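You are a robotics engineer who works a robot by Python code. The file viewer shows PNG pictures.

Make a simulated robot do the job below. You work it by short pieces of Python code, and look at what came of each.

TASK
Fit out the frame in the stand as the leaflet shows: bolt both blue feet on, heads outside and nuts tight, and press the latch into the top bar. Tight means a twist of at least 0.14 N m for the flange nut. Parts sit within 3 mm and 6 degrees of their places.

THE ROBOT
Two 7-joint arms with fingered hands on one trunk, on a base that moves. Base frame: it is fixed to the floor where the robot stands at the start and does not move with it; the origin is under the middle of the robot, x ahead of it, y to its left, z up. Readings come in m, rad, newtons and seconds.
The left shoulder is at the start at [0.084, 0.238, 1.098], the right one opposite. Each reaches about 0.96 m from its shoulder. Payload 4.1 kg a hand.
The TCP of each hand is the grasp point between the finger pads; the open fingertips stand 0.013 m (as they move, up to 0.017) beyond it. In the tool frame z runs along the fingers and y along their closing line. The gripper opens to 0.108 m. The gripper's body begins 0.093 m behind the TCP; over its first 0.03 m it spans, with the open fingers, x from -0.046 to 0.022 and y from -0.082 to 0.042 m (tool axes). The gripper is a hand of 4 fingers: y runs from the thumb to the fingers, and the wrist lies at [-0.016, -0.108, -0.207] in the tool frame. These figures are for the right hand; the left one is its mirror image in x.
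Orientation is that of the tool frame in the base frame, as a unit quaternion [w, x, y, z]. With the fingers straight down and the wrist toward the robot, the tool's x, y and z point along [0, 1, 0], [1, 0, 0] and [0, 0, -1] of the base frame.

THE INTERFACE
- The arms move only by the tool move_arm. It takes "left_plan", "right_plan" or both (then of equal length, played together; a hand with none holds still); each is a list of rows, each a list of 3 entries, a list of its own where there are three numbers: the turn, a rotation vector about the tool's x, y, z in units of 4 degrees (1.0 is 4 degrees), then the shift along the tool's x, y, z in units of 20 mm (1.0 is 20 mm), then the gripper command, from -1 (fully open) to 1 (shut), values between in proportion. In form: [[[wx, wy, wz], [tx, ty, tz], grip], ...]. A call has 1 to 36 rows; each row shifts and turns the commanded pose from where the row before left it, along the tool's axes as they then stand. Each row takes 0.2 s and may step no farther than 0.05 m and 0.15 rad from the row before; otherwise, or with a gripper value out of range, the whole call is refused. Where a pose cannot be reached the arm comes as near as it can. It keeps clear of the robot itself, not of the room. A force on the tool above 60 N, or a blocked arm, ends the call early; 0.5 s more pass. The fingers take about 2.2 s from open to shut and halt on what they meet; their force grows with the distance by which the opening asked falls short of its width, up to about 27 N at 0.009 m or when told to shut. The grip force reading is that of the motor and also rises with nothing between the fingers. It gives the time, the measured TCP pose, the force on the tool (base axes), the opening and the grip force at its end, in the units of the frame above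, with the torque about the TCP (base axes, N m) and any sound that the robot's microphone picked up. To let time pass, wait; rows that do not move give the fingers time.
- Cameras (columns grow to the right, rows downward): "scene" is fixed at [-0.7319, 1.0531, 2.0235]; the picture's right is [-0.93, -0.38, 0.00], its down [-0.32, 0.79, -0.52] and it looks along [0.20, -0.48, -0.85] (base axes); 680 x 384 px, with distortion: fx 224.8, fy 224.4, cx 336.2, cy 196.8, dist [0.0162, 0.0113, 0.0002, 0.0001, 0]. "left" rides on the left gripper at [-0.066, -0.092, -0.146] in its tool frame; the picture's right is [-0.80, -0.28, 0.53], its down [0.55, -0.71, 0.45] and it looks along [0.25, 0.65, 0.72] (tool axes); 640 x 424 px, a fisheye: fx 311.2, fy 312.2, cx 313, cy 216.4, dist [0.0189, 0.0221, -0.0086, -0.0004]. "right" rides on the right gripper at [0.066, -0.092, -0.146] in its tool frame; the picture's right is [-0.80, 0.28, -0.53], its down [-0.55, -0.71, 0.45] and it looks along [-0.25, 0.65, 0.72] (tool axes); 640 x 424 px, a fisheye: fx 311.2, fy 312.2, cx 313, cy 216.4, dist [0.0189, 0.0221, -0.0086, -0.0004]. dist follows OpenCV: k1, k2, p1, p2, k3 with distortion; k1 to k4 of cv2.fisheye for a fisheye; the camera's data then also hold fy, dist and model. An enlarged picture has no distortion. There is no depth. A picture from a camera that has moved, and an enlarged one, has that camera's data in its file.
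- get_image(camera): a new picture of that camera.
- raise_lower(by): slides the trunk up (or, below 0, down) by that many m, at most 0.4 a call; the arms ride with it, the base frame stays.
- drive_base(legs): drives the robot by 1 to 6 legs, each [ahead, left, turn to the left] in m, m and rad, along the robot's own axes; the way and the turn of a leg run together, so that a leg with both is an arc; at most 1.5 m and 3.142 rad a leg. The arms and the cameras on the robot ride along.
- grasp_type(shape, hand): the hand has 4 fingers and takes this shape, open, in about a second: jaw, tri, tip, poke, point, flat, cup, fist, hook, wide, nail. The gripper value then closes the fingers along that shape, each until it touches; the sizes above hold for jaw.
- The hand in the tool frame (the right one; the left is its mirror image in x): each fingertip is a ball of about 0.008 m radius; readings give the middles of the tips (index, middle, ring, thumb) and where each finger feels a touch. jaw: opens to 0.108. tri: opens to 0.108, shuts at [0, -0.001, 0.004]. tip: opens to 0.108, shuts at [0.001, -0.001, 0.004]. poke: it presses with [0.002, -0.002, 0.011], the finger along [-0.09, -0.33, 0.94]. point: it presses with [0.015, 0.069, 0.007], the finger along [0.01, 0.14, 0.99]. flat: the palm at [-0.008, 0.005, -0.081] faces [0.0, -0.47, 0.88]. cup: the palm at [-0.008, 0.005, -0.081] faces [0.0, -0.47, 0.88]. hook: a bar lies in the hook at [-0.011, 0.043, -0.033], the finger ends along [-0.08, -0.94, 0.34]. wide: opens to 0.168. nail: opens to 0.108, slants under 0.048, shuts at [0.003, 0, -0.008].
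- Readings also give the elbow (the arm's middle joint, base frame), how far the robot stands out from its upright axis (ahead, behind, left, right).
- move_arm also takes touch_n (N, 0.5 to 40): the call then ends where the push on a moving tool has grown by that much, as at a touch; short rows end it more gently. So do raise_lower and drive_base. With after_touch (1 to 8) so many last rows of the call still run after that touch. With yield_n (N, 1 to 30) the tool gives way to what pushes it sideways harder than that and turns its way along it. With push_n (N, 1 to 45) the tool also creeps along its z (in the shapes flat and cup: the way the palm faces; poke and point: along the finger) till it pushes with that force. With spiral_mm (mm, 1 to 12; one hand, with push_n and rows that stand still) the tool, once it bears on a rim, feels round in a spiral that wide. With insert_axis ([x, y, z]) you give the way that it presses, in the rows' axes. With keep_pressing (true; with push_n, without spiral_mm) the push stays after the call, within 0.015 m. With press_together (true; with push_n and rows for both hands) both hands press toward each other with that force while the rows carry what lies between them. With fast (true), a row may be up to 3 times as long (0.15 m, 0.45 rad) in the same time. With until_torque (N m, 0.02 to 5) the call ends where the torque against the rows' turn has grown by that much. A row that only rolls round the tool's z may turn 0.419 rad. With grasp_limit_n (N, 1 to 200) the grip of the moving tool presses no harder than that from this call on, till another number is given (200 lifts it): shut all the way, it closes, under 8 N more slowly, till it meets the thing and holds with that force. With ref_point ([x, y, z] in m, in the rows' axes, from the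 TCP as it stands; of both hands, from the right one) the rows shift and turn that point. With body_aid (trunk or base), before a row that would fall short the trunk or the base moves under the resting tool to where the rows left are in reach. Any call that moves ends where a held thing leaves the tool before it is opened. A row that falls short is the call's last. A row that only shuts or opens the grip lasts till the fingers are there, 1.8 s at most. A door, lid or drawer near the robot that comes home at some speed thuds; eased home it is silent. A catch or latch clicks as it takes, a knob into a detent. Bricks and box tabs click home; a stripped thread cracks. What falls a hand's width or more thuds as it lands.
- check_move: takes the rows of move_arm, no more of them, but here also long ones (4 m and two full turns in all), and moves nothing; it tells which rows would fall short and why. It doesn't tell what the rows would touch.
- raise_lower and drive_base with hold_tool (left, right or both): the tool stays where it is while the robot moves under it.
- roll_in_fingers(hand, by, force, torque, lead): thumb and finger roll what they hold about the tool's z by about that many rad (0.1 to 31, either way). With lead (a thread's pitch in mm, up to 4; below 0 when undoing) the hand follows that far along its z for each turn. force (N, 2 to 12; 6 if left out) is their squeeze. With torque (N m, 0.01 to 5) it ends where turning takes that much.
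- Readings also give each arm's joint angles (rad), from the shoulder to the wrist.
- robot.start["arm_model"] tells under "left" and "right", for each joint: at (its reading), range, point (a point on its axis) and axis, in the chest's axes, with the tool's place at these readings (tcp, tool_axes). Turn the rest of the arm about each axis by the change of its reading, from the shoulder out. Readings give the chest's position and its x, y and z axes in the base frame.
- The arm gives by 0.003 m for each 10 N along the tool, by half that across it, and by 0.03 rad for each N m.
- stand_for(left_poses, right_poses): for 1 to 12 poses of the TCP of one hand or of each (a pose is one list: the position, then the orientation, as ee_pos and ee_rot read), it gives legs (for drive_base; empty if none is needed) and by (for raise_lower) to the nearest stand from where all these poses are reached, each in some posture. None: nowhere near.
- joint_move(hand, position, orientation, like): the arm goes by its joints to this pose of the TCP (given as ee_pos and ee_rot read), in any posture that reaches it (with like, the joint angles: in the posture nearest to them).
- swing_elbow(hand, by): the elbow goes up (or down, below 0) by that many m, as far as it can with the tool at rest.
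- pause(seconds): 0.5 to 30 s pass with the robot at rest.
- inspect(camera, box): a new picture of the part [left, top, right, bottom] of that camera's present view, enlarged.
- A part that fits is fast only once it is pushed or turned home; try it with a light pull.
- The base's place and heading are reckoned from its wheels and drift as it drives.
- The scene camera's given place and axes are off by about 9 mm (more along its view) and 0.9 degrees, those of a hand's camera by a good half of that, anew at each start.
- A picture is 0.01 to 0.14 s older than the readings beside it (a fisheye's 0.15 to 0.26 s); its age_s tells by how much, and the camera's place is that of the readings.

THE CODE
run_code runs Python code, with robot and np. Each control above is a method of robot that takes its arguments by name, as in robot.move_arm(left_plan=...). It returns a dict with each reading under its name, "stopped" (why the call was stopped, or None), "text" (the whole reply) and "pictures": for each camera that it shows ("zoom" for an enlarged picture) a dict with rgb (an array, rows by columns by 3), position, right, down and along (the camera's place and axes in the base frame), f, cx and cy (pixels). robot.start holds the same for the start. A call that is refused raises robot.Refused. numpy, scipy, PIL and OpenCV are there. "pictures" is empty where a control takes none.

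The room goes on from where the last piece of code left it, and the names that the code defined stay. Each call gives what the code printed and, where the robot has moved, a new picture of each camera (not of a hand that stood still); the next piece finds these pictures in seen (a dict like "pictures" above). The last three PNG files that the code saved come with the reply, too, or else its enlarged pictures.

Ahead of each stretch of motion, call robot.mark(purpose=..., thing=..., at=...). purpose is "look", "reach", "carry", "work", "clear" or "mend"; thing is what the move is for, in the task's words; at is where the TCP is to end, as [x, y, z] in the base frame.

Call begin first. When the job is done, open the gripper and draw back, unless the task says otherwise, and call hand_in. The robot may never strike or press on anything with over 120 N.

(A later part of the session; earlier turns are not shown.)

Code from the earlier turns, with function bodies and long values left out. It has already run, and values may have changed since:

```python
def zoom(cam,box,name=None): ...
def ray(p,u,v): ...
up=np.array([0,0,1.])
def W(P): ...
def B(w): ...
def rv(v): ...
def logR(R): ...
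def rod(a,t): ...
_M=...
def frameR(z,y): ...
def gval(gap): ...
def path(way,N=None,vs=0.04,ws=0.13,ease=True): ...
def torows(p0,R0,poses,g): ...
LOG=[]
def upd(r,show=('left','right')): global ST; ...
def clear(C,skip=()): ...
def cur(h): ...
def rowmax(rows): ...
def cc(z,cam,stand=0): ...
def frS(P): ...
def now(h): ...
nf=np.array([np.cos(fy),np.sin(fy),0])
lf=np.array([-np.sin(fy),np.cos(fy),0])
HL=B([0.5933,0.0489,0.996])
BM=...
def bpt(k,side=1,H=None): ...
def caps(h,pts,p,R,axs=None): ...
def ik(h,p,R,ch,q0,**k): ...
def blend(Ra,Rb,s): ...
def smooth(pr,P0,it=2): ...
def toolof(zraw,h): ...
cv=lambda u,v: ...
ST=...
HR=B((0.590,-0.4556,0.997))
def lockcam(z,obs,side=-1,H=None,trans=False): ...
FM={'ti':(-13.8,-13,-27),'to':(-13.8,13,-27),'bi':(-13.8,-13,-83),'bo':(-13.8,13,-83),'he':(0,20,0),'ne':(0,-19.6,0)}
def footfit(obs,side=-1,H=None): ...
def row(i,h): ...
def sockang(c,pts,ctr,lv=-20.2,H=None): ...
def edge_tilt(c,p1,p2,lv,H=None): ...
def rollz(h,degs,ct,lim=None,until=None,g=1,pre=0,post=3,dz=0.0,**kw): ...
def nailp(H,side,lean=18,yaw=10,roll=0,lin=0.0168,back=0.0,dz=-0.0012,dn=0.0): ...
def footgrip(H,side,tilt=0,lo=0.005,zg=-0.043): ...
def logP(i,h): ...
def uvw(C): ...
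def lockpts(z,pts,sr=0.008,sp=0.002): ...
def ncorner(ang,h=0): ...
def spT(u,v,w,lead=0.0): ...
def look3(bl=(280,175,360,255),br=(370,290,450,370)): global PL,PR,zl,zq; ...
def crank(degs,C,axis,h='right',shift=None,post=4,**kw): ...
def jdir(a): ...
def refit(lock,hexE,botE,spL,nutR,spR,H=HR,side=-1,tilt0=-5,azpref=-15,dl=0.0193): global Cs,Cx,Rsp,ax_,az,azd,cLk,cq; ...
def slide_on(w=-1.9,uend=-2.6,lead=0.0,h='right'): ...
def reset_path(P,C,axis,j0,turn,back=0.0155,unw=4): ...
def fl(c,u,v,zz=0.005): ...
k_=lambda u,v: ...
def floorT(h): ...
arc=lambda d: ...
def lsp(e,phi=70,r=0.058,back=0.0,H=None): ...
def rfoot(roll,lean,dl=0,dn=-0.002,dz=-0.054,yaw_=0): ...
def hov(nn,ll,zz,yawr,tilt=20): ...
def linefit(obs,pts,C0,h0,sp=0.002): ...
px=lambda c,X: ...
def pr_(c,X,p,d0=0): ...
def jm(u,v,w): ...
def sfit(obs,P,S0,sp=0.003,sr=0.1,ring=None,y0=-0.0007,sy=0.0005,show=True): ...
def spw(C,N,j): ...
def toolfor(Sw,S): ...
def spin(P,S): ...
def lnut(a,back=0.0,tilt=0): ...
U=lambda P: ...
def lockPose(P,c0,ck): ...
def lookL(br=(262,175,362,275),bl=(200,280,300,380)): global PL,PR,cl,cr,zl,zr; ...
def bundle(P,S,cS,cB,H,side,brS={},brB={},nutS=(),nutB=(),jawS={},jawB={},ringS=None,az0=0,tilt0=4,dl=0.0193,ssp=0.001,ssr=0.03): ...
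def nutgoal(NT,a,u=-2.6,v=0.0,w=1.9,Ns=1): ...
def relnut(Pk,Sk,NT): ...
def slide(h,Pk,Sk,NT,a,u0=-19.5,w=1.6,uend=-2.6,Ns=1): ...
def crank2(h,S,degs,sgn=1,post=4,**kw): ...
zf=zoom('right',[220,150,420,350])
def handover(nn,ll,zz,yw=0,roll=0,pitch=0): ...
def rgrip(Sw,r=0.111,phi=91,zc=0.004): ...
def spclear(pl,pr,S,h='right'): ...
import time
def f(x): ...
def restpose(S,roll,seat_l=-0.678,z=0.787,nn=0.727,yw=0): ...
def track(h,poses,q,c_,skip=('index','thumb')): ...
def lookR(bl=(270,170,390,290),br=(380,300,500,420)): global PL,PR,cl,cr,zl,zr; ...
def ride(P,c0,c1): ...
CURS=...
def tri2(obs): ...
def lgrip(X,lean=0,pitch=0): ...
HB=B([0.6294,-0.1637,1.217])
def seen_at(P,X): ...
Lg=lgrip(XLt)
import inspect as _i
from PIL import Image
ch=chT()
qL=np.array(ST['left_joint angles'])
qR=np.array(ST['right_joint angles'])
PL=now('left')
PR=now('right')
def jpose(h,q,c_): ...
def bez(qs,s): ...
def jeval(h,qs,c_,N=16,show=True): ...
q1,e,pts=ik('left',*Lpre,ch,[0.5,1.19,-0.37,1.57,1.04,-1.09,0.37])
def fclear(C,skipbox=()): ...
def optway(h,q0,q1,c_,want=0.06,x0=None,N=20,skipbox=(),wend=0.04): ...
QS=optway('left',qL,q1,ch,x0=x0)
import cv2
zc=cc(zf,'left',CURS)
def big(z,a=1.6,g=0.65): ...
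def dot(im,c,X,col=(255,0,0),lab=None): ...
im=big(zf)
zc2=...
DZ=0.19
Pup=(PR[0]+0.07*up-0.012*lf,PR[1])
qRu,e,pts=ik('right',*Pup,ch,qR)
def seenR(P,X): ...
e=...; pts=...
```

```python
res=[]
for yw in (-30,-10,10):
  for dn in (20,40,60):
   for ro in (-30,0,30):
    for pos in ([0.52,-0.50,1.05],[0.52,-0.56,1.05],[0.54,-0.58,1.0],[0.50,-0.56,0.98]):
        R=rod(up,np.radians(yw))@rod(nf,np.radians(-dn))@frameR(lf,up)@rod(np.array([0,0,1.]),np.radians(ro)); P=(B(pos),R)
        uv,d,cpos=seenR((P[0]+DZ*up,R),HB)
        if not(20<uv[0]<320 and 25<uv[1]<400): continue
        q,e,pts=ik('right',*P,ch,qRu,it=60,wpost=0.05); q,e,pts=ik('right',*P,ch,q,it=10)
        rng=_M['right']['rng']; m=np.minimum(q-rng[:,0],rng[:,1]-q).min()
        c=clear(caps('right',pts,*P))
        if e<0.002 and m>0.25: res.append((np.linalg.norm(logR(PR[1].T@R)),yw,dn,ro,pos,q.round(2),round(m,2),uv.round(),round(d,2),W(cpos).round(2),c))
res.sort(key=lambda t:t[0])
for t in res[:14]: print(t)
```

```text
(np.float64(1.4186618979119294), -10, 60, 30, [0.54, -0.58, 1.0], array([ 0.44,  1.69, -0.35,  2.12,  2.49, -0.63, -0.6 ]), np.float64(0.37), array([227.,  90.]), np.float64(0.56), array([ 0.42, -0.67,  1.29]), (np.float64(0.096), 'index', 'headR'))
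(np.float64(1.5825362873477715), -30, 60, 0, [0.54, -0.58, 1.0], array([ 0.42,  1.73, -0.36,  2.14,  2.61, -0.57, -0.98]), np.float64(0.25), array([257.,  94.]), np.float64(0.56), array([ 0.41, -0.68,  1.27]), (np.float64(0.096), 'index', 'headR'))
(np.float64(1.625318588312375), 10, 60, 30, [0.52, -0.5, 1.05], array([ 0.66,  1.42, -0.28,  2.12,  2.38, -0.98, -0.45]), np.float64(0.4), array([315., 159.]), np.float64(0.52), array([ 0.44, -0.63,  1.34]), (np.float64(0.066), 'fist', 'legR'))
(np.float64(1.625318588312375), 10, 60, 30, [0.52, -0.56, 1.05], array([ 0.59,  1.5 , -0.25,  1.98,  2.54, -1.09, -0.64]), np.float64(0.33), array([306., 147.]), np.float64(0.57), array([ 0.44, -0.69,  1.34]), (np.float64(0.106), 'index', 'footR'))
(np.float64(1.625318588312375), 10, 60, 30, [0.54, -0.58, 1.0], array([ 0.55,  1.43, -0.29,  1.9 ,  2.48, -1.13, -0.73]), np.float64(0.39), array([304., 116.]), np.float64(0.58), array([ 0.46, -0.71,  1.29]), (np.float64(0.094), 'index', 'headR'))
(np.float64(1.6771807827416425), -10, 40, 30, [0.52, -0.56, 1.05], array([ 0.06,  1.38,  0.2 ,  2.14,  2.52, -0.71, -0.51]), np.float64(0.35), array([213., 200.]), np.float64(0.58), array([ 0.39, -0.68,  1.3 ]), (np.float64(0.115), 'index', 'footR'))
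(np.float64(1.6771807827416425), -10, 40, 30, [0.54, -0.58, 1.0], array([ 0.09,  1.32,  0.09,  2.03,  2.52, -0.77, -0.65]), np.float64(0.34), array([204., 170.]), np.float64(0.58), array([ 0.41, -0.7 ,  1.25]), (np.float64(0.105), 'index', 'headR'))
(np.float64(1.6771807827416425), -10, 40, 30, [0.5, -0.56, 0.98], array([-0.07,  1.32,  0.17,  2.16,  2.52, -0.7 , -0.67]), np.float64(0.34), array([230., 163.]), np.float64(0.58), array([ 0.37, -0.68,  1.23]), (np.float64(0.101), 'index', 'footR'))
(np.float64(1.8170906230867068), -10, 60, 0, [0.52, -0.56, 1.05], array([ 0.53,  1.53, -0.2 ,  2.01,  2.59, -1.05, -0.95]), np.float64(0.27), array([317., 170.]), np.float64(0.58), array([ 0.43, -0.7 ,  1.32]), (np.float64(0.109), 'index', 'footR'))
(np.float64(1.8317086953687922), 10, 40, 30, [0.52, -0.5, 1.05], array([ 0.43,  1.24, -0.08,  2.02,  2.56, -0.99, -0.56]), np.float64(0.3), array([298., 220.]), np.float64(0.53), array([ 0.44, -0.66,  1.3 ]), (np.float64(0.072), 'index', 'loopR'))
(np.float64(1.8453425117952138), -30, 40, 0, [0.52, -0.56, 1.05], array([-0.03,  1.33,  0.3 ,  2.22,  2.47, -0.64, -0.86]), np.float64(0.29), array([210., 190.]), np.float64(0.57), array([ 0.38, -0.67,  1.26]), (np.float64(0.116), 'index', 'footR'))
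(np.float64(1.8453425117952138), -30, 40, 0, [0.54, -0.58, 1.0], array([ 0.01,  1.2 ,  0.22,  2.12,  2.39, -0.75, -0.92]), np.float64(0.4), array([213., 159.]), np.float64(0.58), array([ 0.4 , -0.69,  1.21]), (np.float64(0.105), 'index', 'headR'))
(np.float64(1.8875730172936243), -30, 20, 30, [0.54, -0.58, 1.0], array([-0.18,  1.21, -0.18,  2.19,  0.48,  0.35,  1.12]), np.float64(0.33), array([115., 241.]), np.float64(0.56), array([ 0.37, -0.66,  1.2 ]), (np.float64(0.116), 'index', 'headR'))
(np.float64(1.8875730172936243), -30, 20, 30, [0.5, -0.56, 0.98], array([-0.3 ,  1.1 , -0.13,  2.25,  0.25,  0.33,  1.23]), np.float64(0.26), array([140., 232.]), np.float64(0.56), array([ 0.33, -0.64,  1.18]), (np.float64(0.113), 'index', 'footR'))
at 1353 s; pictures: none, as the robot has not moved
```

```python
Rpk=rod(up,np.radians(-10))@rod(nf,np.radians(-60))@frameR(lf,up)@rod(np.array([0,0,1.]),np.radians(30)); Ppk=(B([0.54,-0.59,1.0]),Rpk)
qpk,e,pts=ik('right',*Ppk,ch,[0.44,1.69,-0.35,2.12,2.49,-0.63,-0.6]); print(qpk.round(2),e,W(pts[3]).round(2))
QR=optway('right',qRu,qpk,ch,want=0.08,wend=0.06,skipbox=('table',))
oR=jeval('right',QR,ch,N=10)
QS=optway('left',qL,q1,ch,x0=np.r_[QS[1]-(qL+(q1-qL)/3),QS[2]-(qL+2*(q1-qL)/3)])
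print(min(o[2][0] for o in jeval('left',QS,ch,N=30,show=False)))
```

```text
[ 0.41  1.69 -0.33  2.09  2.53 -0.66 -0.64] 4.864230601470538e-08 [ 0.14 -0.88  1.17]
0.00 [ 0.743 -0.583  0.862] [-0.6  -0.12 -0.79] [ 0.8  -0.08 -0.6 ] elb [ 0.46 -0.68  1.12] (np.float64(0.069), 'wrist', 'legR')
0.11 [ 0.725 -0.594  0.876] [-0.54 -0.04 -0.84] [ 0.84  0.08 -0.54] elb [ 0.42 -0.73  1.12] (np.float64(0.081), 'wrist', 'legR')
0.22 [ 0.705 -0.6    0.892] [-0.47  0.03 -0.88] [ 0.86  0.23 -0.45] elb [ 0.39 -0.77  1.12] (np.float64(0.102), 'cam', 'legR')
0.33 [ 0.684 -0.603  0.908] [-0.39  0.1  -0.92] [ 0.88  0.35 -0.33] elb [ 0.35 -0.8   1.12] (np.float64(0.125), 'cam', 'legR')
0.44 [ 0.661 -0.603  0.924] [-0.3   0.18 -0.94] [ 0.87  0.46 -0.2 ] elb [ 0.32 -0.82  1.12] (np.float64(0.131), 'index', 'footR')
0.56 [ 0.637 -0.602  0.939] [-0.22  0.25 -0.94] [ 0.84  0.54 -0.06] elb [ 0.28 -0.84  1.12] (np.float64(0.12), 'index', 'footR')
0.67 [ 0.613 -0.6    0.954] [-0.14  0.31 -0.94] [0.8  0.6  0.08] elb [ 0.24 -0.86  1.13] (np.float64(0.11), 'index', 'headR')
0.78 [ 0.587 -0.598  0.968] [-0.06  0.38 -0.92] [0.75 0.63 0.21] elb [ 0.21 -0.87  1.14] (np.float64(0.103), 'index', 'headR')
0.89 [ 0.563 -0.595  0.983] [ 0.01  0.44 -0.9 ] [0.69 0.65 0.33] elb [ 0.17 -0.87  1.15] (np.float64(0.102), 'index', 'headR')
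1.00 [ 0.54 -0.59  1.  ] [ 0.09  0.49 -0.87] [0.63 0.65 0.43] elb [ 0.14 -0.88  1.17] (np.float64(0.105), 'index', 'headR')
0.048
at 1353 s; pictures: none, as the robot has not moved
```

```python
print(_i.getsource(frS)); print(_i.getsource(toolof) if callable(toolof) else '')
def jposes(h,qs,c_,P0,P1,N=40):
    """poses along a joint curve, pulled onto the exact end poses"""
    out=[jpose(h,bez(qs,s),c_)[:2] for s in np.linspace(0,1,N)]
    d0=P0[0]-out[0][0]; d1=P1[0]-out[-1][0]; r0=logR(P0[1]@out[0][1].T); r1=logR(P1[1]@out[-1][1].T)
    return [(p+d0*(1-s)+d1*s,rv(r0*(1-s)+r1*s)@R) for (p,R),s in zip(out,np.linspace(0,1,N))]
Lv=(Lg[0]+0.05*up,Lg[1])
wl=jposes('left',QS,ch,PL,Lv); pl=path(wl,vs=0.04,ws=0.13); N=len(pl); print(N)
wr=[PR,(PR[0]+0.012*up+0.002*nf,PR[1]),(PR[0]+0.04*up,PR[1])]+jposes('right',QR,ch,Pup,Ppk)
pr=smooth(path(wr,N=N),PR,1)
for p,R in pr[:6]: print(W(p))
rl=torows(*PL,pl,gval(0.040)); rr=torows(*PR,pr,[gval(0.015)]*4+[-1]*(N-4))
print(rowmax(rl),rowmax(rr))
c=robot.check_move(left_plan=rl,right_plan=rr); print(c['text'])
print(ST['right_finger_gap'],ST['left_finger_gap'])
```

```text
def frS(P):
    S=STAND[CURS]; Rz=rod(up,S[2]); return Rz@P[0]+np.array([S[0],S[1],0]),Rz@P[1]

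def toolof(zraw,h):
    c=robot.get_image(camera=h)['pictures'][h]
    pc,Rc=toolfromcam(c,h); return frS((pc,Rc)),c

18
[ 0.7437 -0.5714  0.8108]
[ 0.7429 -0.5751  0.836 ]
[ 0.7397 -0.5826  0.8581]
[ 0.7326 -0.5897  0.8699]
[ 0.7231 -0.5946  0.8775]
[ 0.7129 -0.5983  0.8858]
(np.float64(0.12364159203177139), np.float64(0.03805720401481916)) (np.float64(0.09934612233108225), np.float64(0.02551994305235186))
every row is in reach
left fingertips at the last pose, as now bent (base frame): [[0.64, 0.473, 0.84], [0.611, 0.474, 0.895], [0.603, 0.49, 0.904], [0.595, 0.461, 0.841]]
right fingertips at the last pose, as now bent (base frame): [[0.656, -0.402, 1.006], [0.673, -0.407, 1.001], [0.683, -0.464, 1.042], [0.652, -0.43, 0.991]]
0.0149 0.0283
at 1353 s; pictures: scene
```

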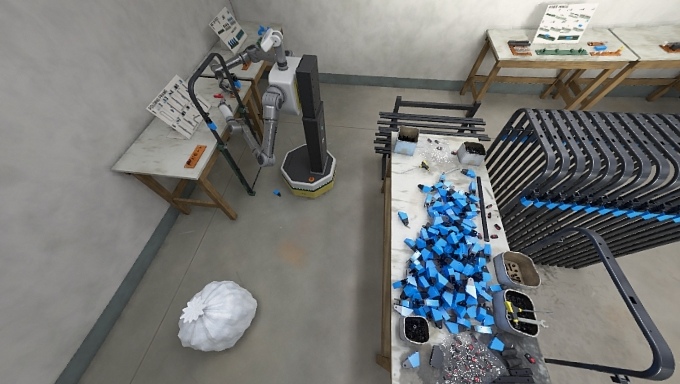

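```python
robot.mark(purpose='reach',thing='latch',at=Lv[0].tolist())
r=upd(robot.grasp_type(shape='tri',hand='left'),show=('left',))
PL=now('left'); PR=now('right')
rl=torows(*PL,pl,gval(0.040)); rr=torows(*PR,pr,[gval(0.015)]*4+[-1]*(N-4))
r=upd(robot.move_arm(left_plan=rl,right_plan=rr))
time.sleep(0.3)
```

```text
t 1354.2 stopped: None
left W [ 0.5462 -0.1601  0.9593] F(W) [1.0944 0.6498 0.4   ] T(W) [ 0.0097 -0.0025  0.04  ] gap 0.1027 gf 0.2 elbowW [0.1579 0.2182 0.8138] q [0.058, 0.688, -0.517, 2.204, 0.108, 0.168, 0.946]
t 1359.0 stopped: None
left W [0.7133 0.299  0.8425] F(W) [-0.4845  0.1235  0.4   ] T(W) [-0.0192  0.0462  0.01  ] gap 0.0398 gf 0.1 elbowW [0.2697 0.3424 1.1303] q [0.874, 1.48, -1.14, 1.62, 1.229, -0.67, 0.606]
right W [ 0.5361 -0.5698  0.9995] F(W) [ 0.5377  0.8949 -0.2   ] T(W) [-0.0219 -0.0048 -0.02  ] gap 0.1047 gf 0.1 elbowW [ 0.1446 -0.8639  1.1889] q [0.492, 1.728, -0.431, 2.084, 2.599, -0.644, -0.709]
  > left joints allow a turn about the tool's z of: [1.396, -2.618]
  > right joints allow a turn about the tool's z of: [0.349, -2.967]
at 1359 s; pictures: scene, right, left
```

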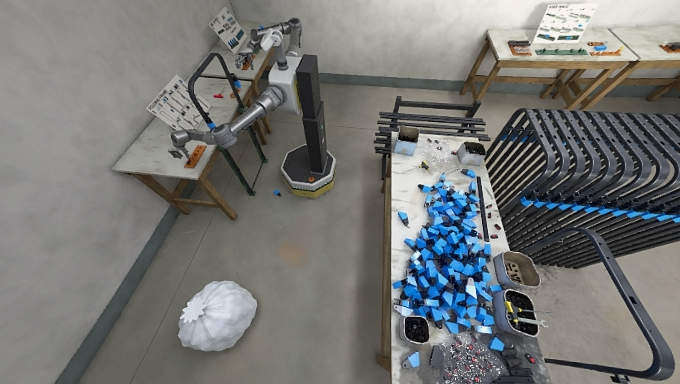

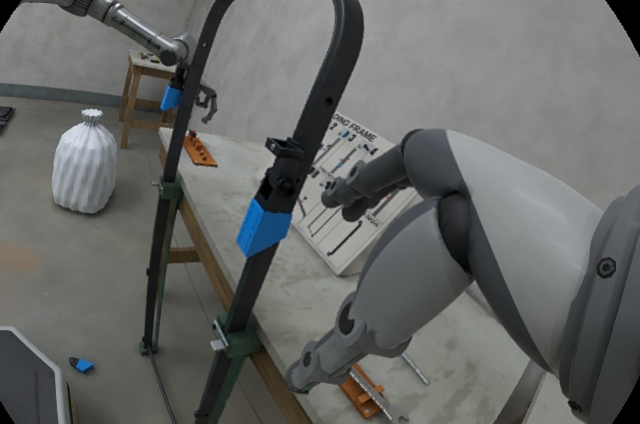

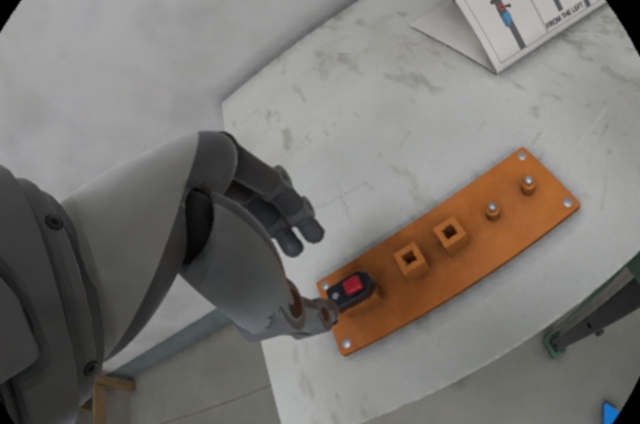

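```python
PL=now('left'); PR=now('right'); print(W(PL[0]),W(PL[1][:,2]),W(PL[1][:,1]))
zl=zoom('left',[300,235,410,345]); zlc=cc(zl,'left',CURS)
im=big(zl,1.5,0.7)
for a in (0.7359,0.7555):
    for b in (0.2588,0.288):
        for c in (0.7845,0.7948): dot(im,zlc,B([a,b,c]),(255,255,0) if c>0.79 else (0,255,0))
dot(im,zlc,B([0.7457,0.2518,0.7948]),(255,255,0))
Image.fromarray(im).save('/tmp/a.png')
zfl=zoom('right',[140,55,210,125]); Image.fromarray(big(zfl)).save('/tmp/b.png')
zfr=zoom('right',[200,125,340,265]); Image.fromarray(big(zfr)).save('/tmp/c.png')
```

```text
[0.7455 0.2723 0.8423] [-0.0004 -0.0026 -1.    ] [ 1.     -0.0061 -0.0004]
at 1359 s; pictures: a.png, b.png, c.png
```

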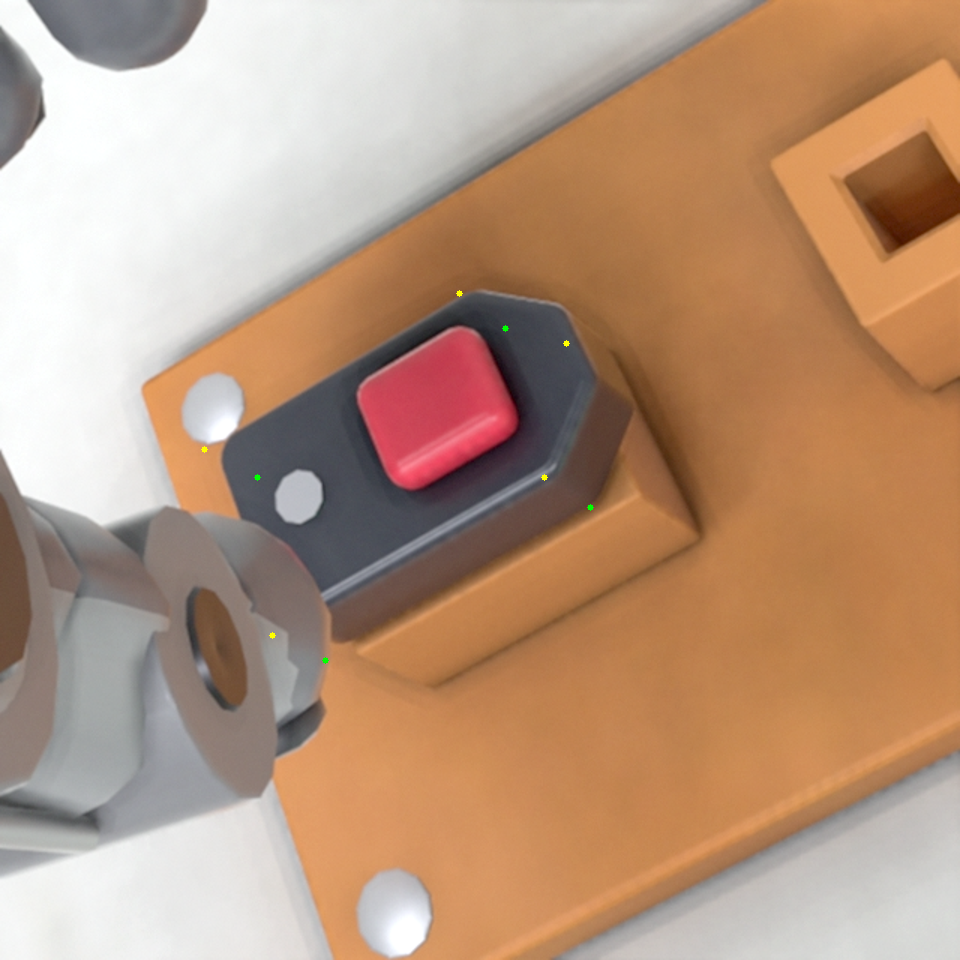

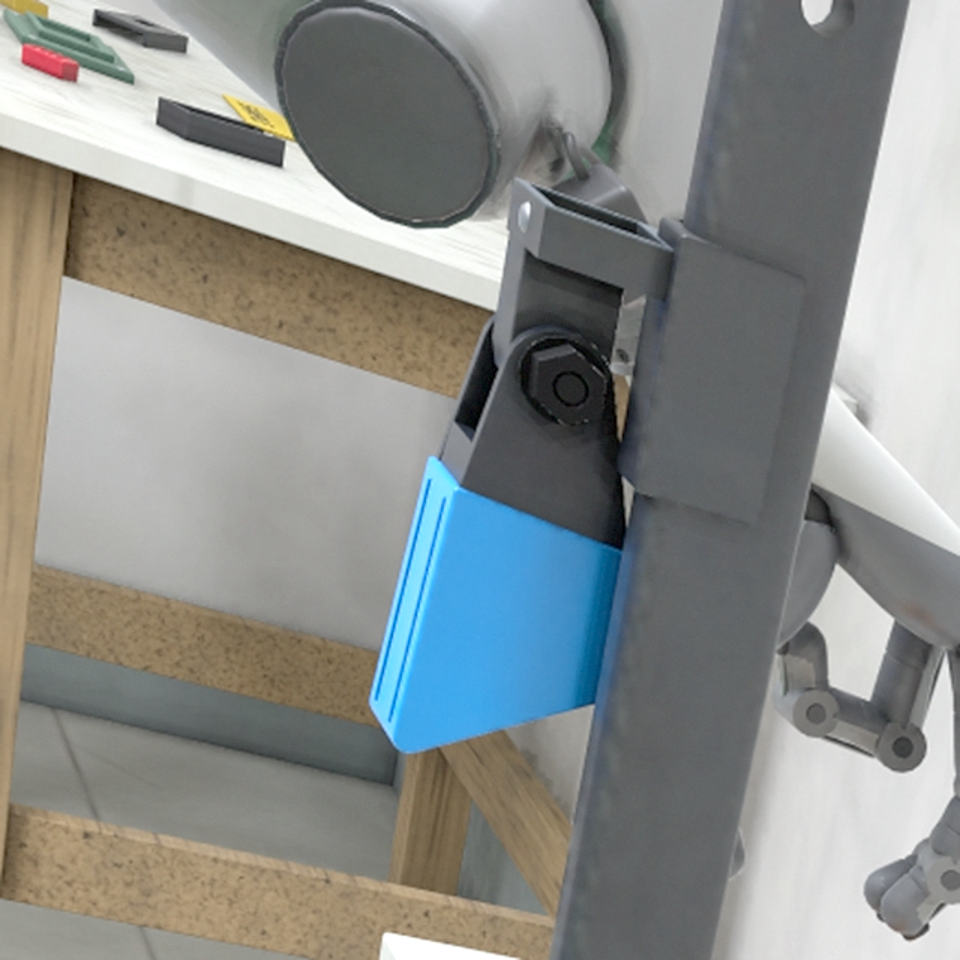

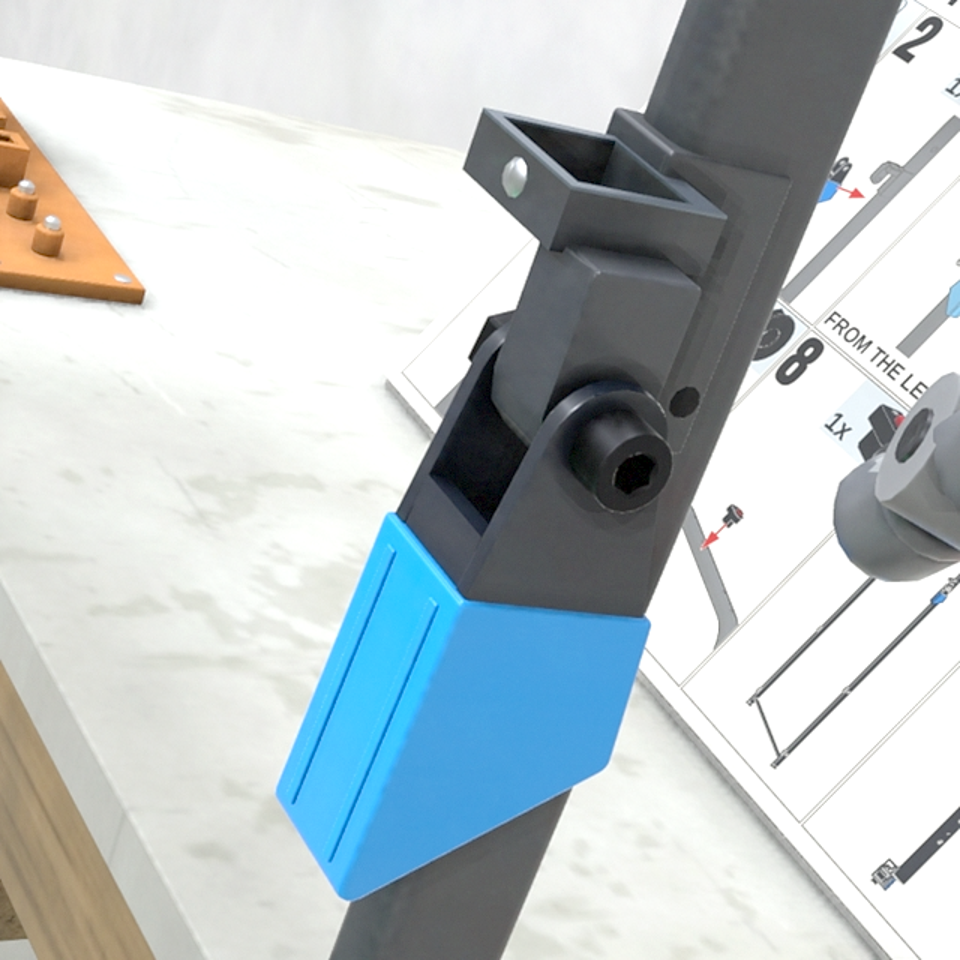

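```python
z1=cc(zfl,'right',CURS)
z1=lockcam(z1,{'b':(547,199),'bb':(537,257),'a':(516,179),'stfi':(688,235),'sbfi':(640,492),'db':(663,301)},side=1,H=HL)
footfit([(z1,'ti',(462,489),1),(z1,'to',(430,456),1),(z1,'bi',(400,755),1.5),(z1,'bo',(368,708),1.5),(z1,'ne',(570,387),1.5)],side=1,H=HL)
z2=cc(zfr,'right',CURS)
z2=lockcam(z2,{'b':(484,108),'bb':(463,168),'a':(577,181),'ab':(552,249),'c':(727,217),'stb':(790,178),'stfi':(616,108),'sh':(685,402)},side=-1,H=HR)
footfit([(z2,'ti',(388,512),1),(z2,'to',(465,602),1),(z2,'bi',(275,795),1.5),(z2,'bo',(343,903),1.5),(z2,'he',(634,473),1.5)],side=-1,H=HR)
for nm,p,zz in (('far-nose-shoulder',(474,289),0.7948),('nose a',(563,303),0.7948),('nose b',(597,378),0.7948),('near-shoulder',(553,480),0.7948),('far-back',(215,443),0.7948),('near edge',(330,603),0.7948),('near bottom',(345,642),0.7845),('near bottom2',(598,505),0.7845),('board corner',(142,388),0.767),('button',(432,398),0.798),('rivet',(299,496),0.7948)):
    o,d=ray(zlc,*cv(*p)); X=o+d*(zz-o[2])/d[2]; print(nm,W(X))
for k in ST:
    if 'left' in k and 'tip' in k: print(k,np.round((np.array(ST[k])-np.array(ST['left_ee_pos']))@cur('left')[1],4))
print(LOG[-1].keys())
```

```text
res [1.38 0.29 0.07 0.93 0.59 0.91] rot [0.05 0.08 0.05] shift [ 0.4  1.6 -0.2]
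res [0.2 0.2 0.7 0.5 0.5] shift [-0.3 -0.3 -1.7] tilt(+ to leg) -4.0 swing -0.4 yaw 2.7 head end [-1.3 19.7 -1.8]
res [0.04 0.35 0.94 0.16 0.11 0.13 0.04 0.2 ] rot [0.22 0.13 0.14] shift [ 1.2  2.  -0.4]
res [0.4 0.1 0.5 0.3 0.3] shift [-0.6 -0.3 -1.8] tilt(+ to leg) -2.4 swing -0.0 yaw 1.5 head end [ -0.1 -20.3  -1.7]
far-nose-shoulder [0.7551 0.2574 0.7948]
nose a [0.7492 0.2504 0.7948]
nose b [0.7413 0.2507 0.7948]
near-shoulder [0.7352 0.2582 0.7948]
far-back [0.7554 0.2868 0.7948]
near edge [0.7358 0.2817 0.7948]
near bottom [0.7364 0.2855 0.7845]
near bottom2 [0.7357 0.258  0.7845]
board corner [0.7814 0.3038 0.767 ]
button [0.7462 0.2643 0.798 ]
rivet [0.7463 0.2808 0.7948]
left_fingertips [[-0.2513 -0.7206  0.8391]
 [-0.2551 -0.7035  0.8386]
 [-0.295  -0.6956  0.9038]
 [-0.3085 -0.7253  0.8407]]
dict_keys(['stopped', 'text', 't', 'left_ee_pos', 'left_ee_rot', 'left_force', 'left_torque', 'left_finger_gap', 'left_grip_force', 'left_shape', 'left_fingertips', 'left_joint angles', 'left_elbow', 'right_ee_pos', 'right_ee_rot', 'right_force', 'right_torque', 'right_finger_gap', 'right_grip_force', 'right_shape', 'right_fingertips', 'right_joint angles', 'right_elbow', "left joints allow a turn about the tool's z of", "right joints allow a turn about the tool's z of", 'trunk travel left (down, up)', 'robot x, y, heading', 'stands out', 'chest position', 'chest axes'])
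at 1359 s; pictures: none, as the robot has not moved
```

```python
def tipsT(h):
    p,R=cur(h); return (np.array(ST[h+'_fingertips'])-p)@R
print(np.round(tipsT('left'),4))
XLt=B([0.7454,0.2713,0.7917]); Lg=lgrip(XLt); print(W(Lg[0]))
pl=[(PL[0]+(Lg[0]-PL[0])*s,blend(PL[1],Lg[1],s)) for s in (0.3,0.65,0.9,1.0)]
robot.mark(purpose='reach',thing='latch',at=Lg[0].tolist())
r=upd(robot.move_arm(left_plan=torows(*PL,pl,gval(0.032))),show=('left',))
time.sleep(0.3)
PL=now('left'); print(W(PL[0]),W(PL[1][:,2]),W(PL[1][:,1])); print(np.round(tipsT('left'),4))
zl2=zoom('left',[255,185,385,315]); zl2c=cc(zl2,'left',CURS)
im=big(zl2,1.5,0.7)
for a in (0.7355,0.7552):
    for b in (0.2578,0.2868):
        for c in (0.7845,0.7948): dot(im,zl2c,B([a,b,c]),(255,255,0) if c>0.79 else (0,255,0))
for t in tipsT('left')[[0,1,3]]: dot(im,zl2c,PL[0]+PL[1]@t,(255,0,255))
Image.fromarray(im).save('/tmp/a.png')
```

```text
[[-0.252  -0.7214  0.8389]
 [-0.2558 -0.7043  0.8384]
 [-0.2957 -0.6964  0.9036]
 [-0.3092 -0.7261  0.8405]]
[0.7461 0.2713 0.7952]
t 1360.3 stopped: None
left W [0.7152 0.2981 0.7965] F(W) [ 0.1672 -0.5586  0.4   ] T(W) [-0.0002 -0.0412 -0.02  ] gap 0.0327 gf 0.1 elbowW [0.2737 0.3363 1.1072] q [0.81, 1.419, -1.15, 1.571, 1.15, -0.609, 0.642]
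  > left joints allow a turn about the tool's z of: [0.175, -2.443]
[0.7455 0.2708 0.7963] [-0.0008 -0.0022 -1.    ] [ 1.     -0.0058 -0.0008]
[[-0.2554 -0.7231  0.7929]
 [-0.2603 -0.7061  0.7949]
 [-0.2945 -0.6962  0.8577]
 [-0.2993 -0.7249  0.7943]]
at 1360 s; pictures: scene, left, a.png
```

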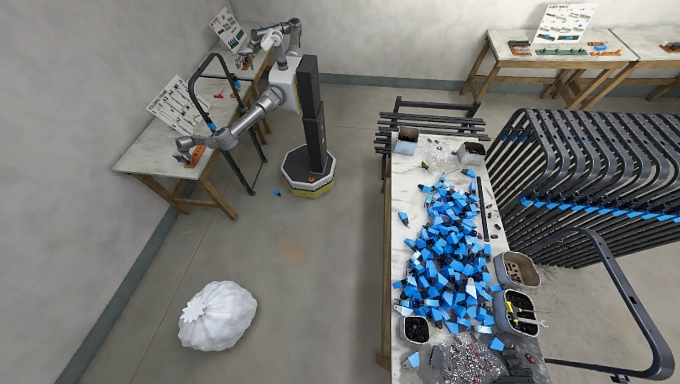

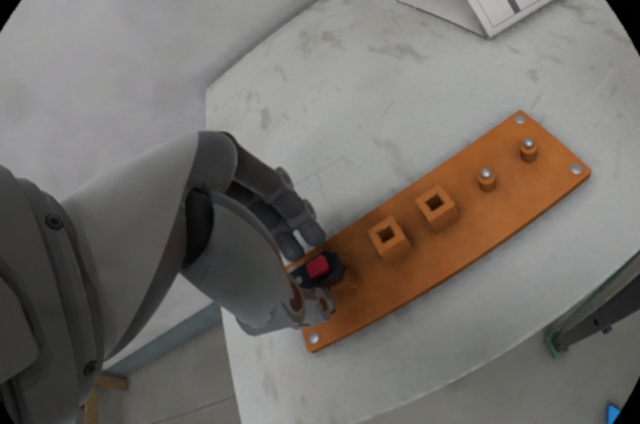

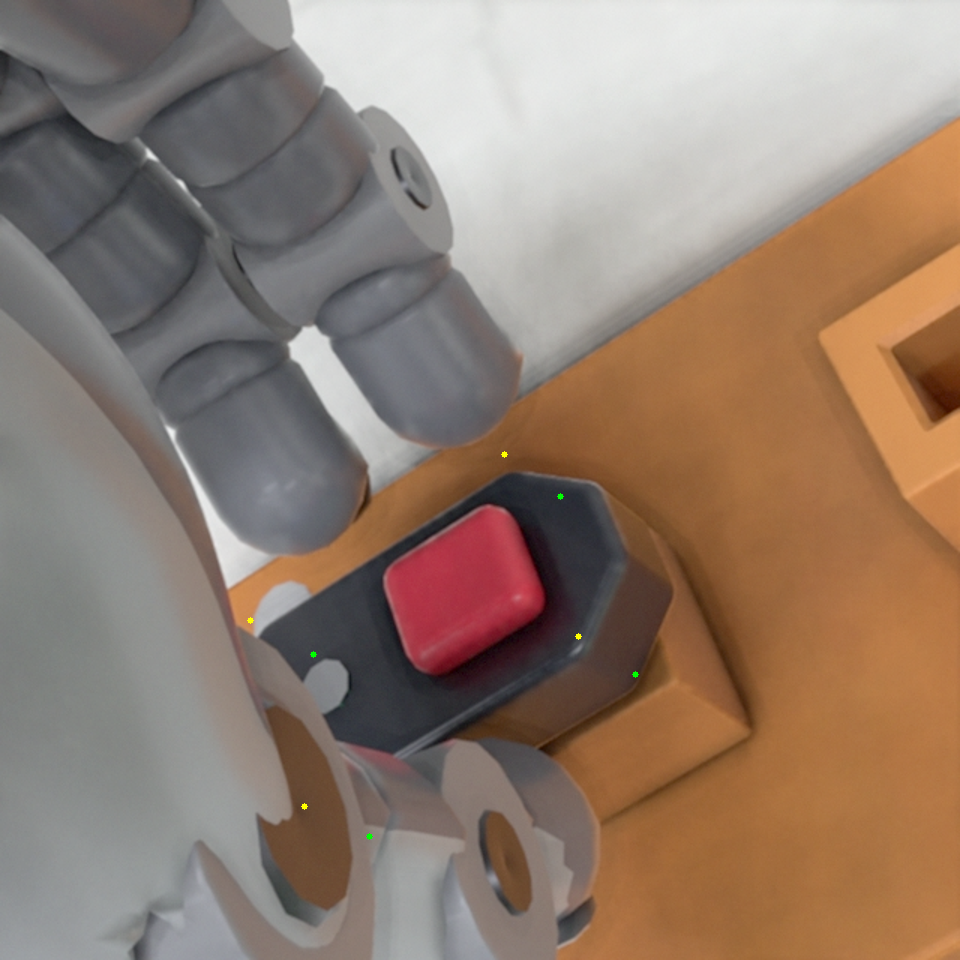

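```python
print(ST['left_fingertips'])
def trg(obs):
    A=np.zeros((3,3)); b=np.zeros(3); rr_=[]
    for z,p in obs:
        o,d=ray(z,*cv(*p)); M_=np.eye(3)-np.outer(d,d); A+=M_; b+=M_@o; rr_.append((M_,o))
    X=np.linalg.solve(A,b); return X,[round(float(np.linalg.norm(M_@(X-o)))*1000,2) for M_,o in rr_]
for nm,a,b in (('far sh',(474,289),(513,472)),('nose a',(563,303),(598,482)),('near sh',(553,480),(582,655)),('rivet',(299,496),(323,686)),('button far-back',(357,388),(383,573)),('button far-nose',(470,326),(498,505)),('block corner',(699,539),(751,733)),('socket corner',(772,163),(819,336))):
    X,e=trg([(zlc,a),(zl2c,b)]); o,d=ray(zl2c,*cv(*b)); print(nm,W(X),e,W(o+d*(0.7948-o[2])/d[2]))
im=big(zl2,1.5,0.7)
for t in np.array(ST['left_fingertips'])[[0,1,3]]: print(W(PL[0]+PL[1]@t),dot(im,zl2c,PL[0]+PL[1]@t,(255,0,255)))
Image.fromarray(im).save('/tmp/a.png')
```

```text
[[-0.0091, 0.0225, 0.0045], [0.0086, 0.0223, 0.0025], [0.0274, -0.0081, -0.0602], [0.0011, -0.0203, 0.0032]]
far sh [0.7594 0.26   0.7863] [0.63, 0.63] [0.7531 0.2577 0.7948]
nose a [0.7532 0.2528 0.7866] [0.63, 0.63] [0.7474 0.2509 0.7948]
near sh [0.7385 0.2605 0.787 ] [0.35, 0.35] [0.7338 0.2581 0.7948]
rivet [0.7467 0.2821 0.7928] [0.81, 0.81] [0.7449 0.2817 0.7948]
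button far-back [0.7525 0.2724 0.7941] [0.78, 0.78] [0.7515 0.2727 0.7948]
button far-nose [0.7528 0.2603 0.7928] [0.68, 0.68] [0.751  0.2601 0.7948]
block corner [0.7382 0.257  0.759 ] [0.63, 0.63] [0.7202 0.2477 0.7948]
socket corner [0.7588 0.2301 0.7786] [0.45, 0.45] [0.7478 0.2281 0.7948]
[0.768  0.2616 0.7918] [446. 383.]
[0.7679 0.2793 0.7937] [287. 475.]
[0.7252 0.272  0.7931] [489. 833.]
at 1360 s; pictures: a.png
```

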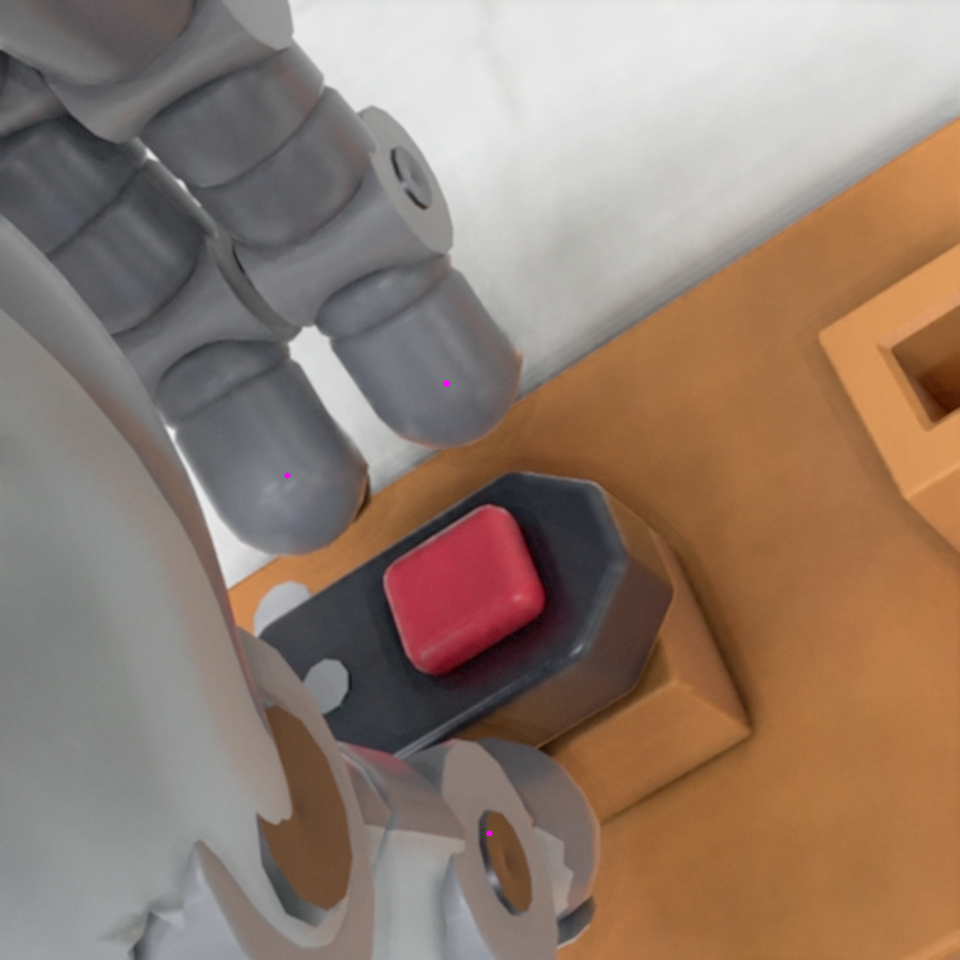

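```python
zr=zoom('right',[170,110,215,155]); zrc=cc(zr,'right',CURS)
im=big(zr,1.3,0.75)
for a in (0.7355,0.7552):
    for b in (0.2578,):
        for c in (0.7845,0.7948): print(dot(im,zrc,B([a,b,c]),(255,255,0) if c>0.79 else (0,255,0)))
for t in np.array(ST['left_fingertips'])[[0,1,3]]: print(W(PL[0]+PL[1]@t),dot(im,zrc,PL[0]+PL[1]@t,(255,0,255)))
Image.fromarray(im).save('/tmp/a.png')
```

```text
[479. 535.]
[488. 497.]
[556. 549.]
[565. 512.]
[0.768  0.2616 0.7918] [606. 527.]
[0.7679 0.2793 0.7937] [588. 495.]
[0.7252 0.272  0.7931] [430. 475.]
at 1360 s; pictures: a.png
```

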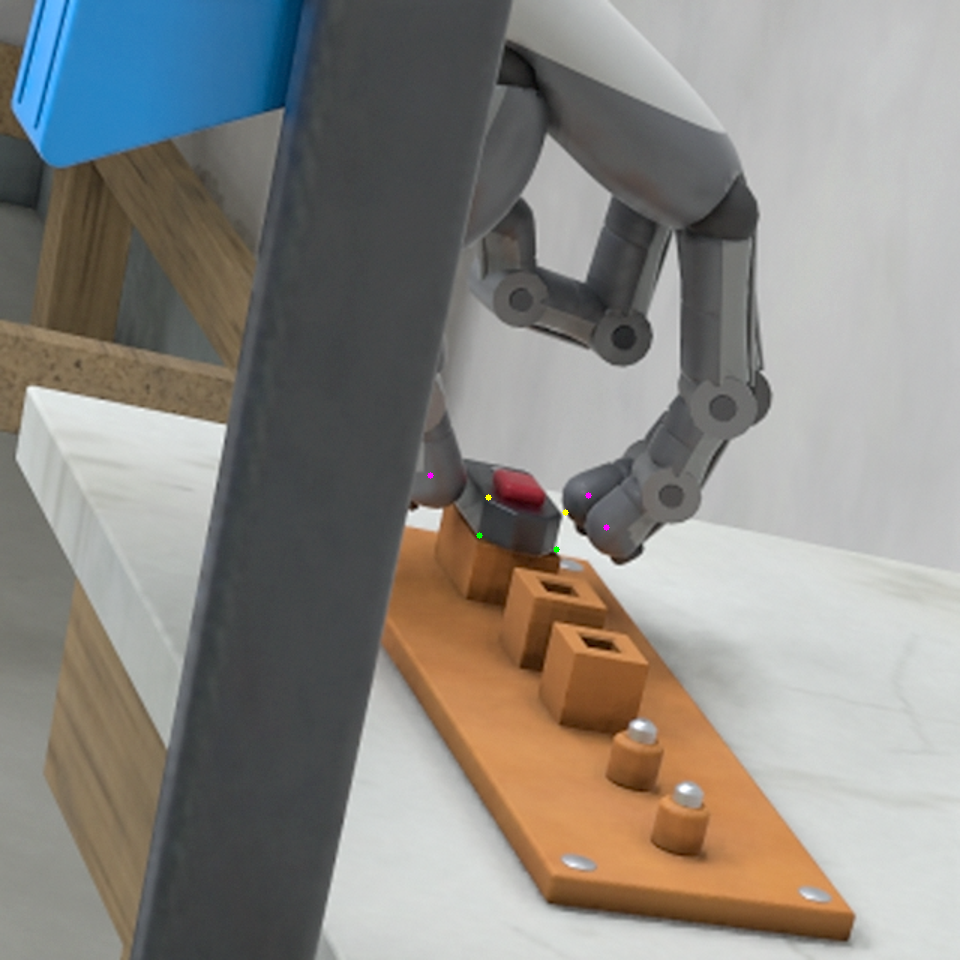

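```python
seen_=set()
for e in LOG:
    for h in ('left','right'):
        if e.get(h+'_shape')=='tri' and 0.011<e.get(h+'_finger_gap',1)<0.03:
            k=(h,round(e[h+'_finger_gap'],3),round(e[h+'_grip_force']/3))
            if k in seen_: continue
            seen_.add(k); print(h,e['t'],e[h+'_finger_gap'],e[h+'_grip_force'],[e[h+'_fingertips'][i] for i in (0,1,3)])
```

```text
left 12.3 0.0245 0.0 [[-0.0094, 0.0195, 0.0052], [0.01, 0.0214, 0.004], [0.001, -0.0206, 0.0032]]
left 51.1 0.0189 0.1 [[-0.0087, 0.017, 0.0041], [0.0103, 0.0179, 0.0056], [0.0007, -0.0187, 0.0026]]
left 108.1 0.0282 0.0 [[-0.0103, 0.023, 0.0041], [0.009, 0.0232, 0.0042], [0.0014, -0.0235, 0.0033]]
left 467.1 0.0265 0.1 [[-0.0095, 0.0208, 0.0037], [0.0099, 0.0205, 0.0043], [0.0004, -0.0224, 0.0042]]
left 470.5 0.0183 0.0 [[-0.0086, 0.0176, 0.004], [0.0101, 0.0163, 0.0043], [0.0014, -0.0188, 0.0043]]
left 473.2 0.0291 0.3 [[-0.0098, 0.0234, 0.0039], [0.0101, 0.0231, 0.0046], [0.0007, -0.0235, 0.003]]
right 500.6 0.0192 0.0 [[0.0092, 0.0148, 0.0034], [-0.0091, 0.016, 0.0045], [-0.0009, -0.014, 0.0019]]
right 580.1 0.0184 0.1 [[0.01, 0.0172, 0.0036], [-0.0084, 0.0177, 0.0044], [-0.0005, -0.0181, 0.003]]
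right 768.9 0.0238 0.1 [[0.0096, 0.0186, 0.0036], [-0.0095, 0.0189, 0.0036], [-0.0013, -0.0184, 0.0028]]
right 1032.8 0.0252 0.0 [[0.009, 0.019, 0.0036], [-0.0093, 0.0198, 0.0036], [-0.0015, -0.0195, 0.0024]]
right 1065.5 0.0114 8.5 [[0.008, 0.0117, 0.0036], [-0.009, 0.0121, 0.0039], [0.0006, -0.0148, 0.0036]]
right 1087.9 0.0118 8.8 [[0.0095, 0.0125, 0.0043], [-0.009, 0.0121, 0.0039], [0.0001, -0.0118, 0.0035]]
left 1187.2 0.0241 0.0 [[-0.0104, 0.0199, 0.0051], [0.0095, 0.0208, 0.0046], [0.0012, -0.0221, 0.0031]]
left 1191.2 0.0134 0.0 [[-0.0093, 0.014, 0.0045], [0.0102, 0.0142, 0.0042], [0.0004, -0.0149, 0.0032]]
right 1297.9 0.0206 0.1 [[0.0089, 0.0181, 0.0043], [-0.0094, 0.0175, 0.0039], [-0.0016, -0.0189, 0.0032]]
right 1353.3 0.0149 0.1 [[0.0098, 0.0155, 0.0039], [-0.008, 0.0163, 0.0042], [-0.0006, -0.0158, 0.0031]]
at 1360 s; pictures: none, as the robot has not moved
```

```python
PL=now('left')
Lg2=(PL[0]-0.002*nf-0.002*up+0.0005*lf,PL[1])
rows=torows(*PL,[Lg2],gval(0.028))+[[[0,0,0],[0,0,0],1.0]]
robot.mark(purpose='reach',thing='latch',at=Lg2[0].tolist())
r=upd(robot.move_arm(left_plan=rows,grasp_limit_n=10),show=('left',))
time.sleep(0.3)
PL=now('left'); print(W(PL[0]),ST['left_fingertips'])
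zl3=zoom('left',[255,185,385,315]); zl3c=cc(zl3,'left',CURS); im=big(zl3,1.5,0.7); Image.fromarray(im).save('/tmp/a.png')
zr=zoom('right',[180,118,205,143]); zrc=cc(zr,'right',CURS); Image.fromarray(big(zr,1.3,0.75)).save('/tmp/b.png')
```

```text
t 1362.0 stopped: None
left W [0.7121 0.2971 0.7941] F(W) [1.9665 0.4275 0.9   ] T(W) [-0.0169  0.0146 -0.01  ] gap 0.0178 gf 9.6 elbowW [0.2729 0.3386 1.1035] q [0.805, 1.421, -1.148, 1.576, 1.141, -0.604, 0.649]
  > left_touch: [[-0.0084, 0.0111, 0.0042], [0.0091, 0.0102, 0.0032], -, [0.0007, -0.0096, 0.0033]]
  > left joints allow a turn about the tool's z of: [0.175, -2.443]
[0.7447 0.271  0.7934] [[-0.0091, 0.0147, 0.004], [0.0087, 0.0146, 0.0042], [0.0277, -0.0067, -0.0649], [-0.0004, -0.0167, 0.0029]]
at 1362 s; pictures: scene, left, a.png, b.png
```

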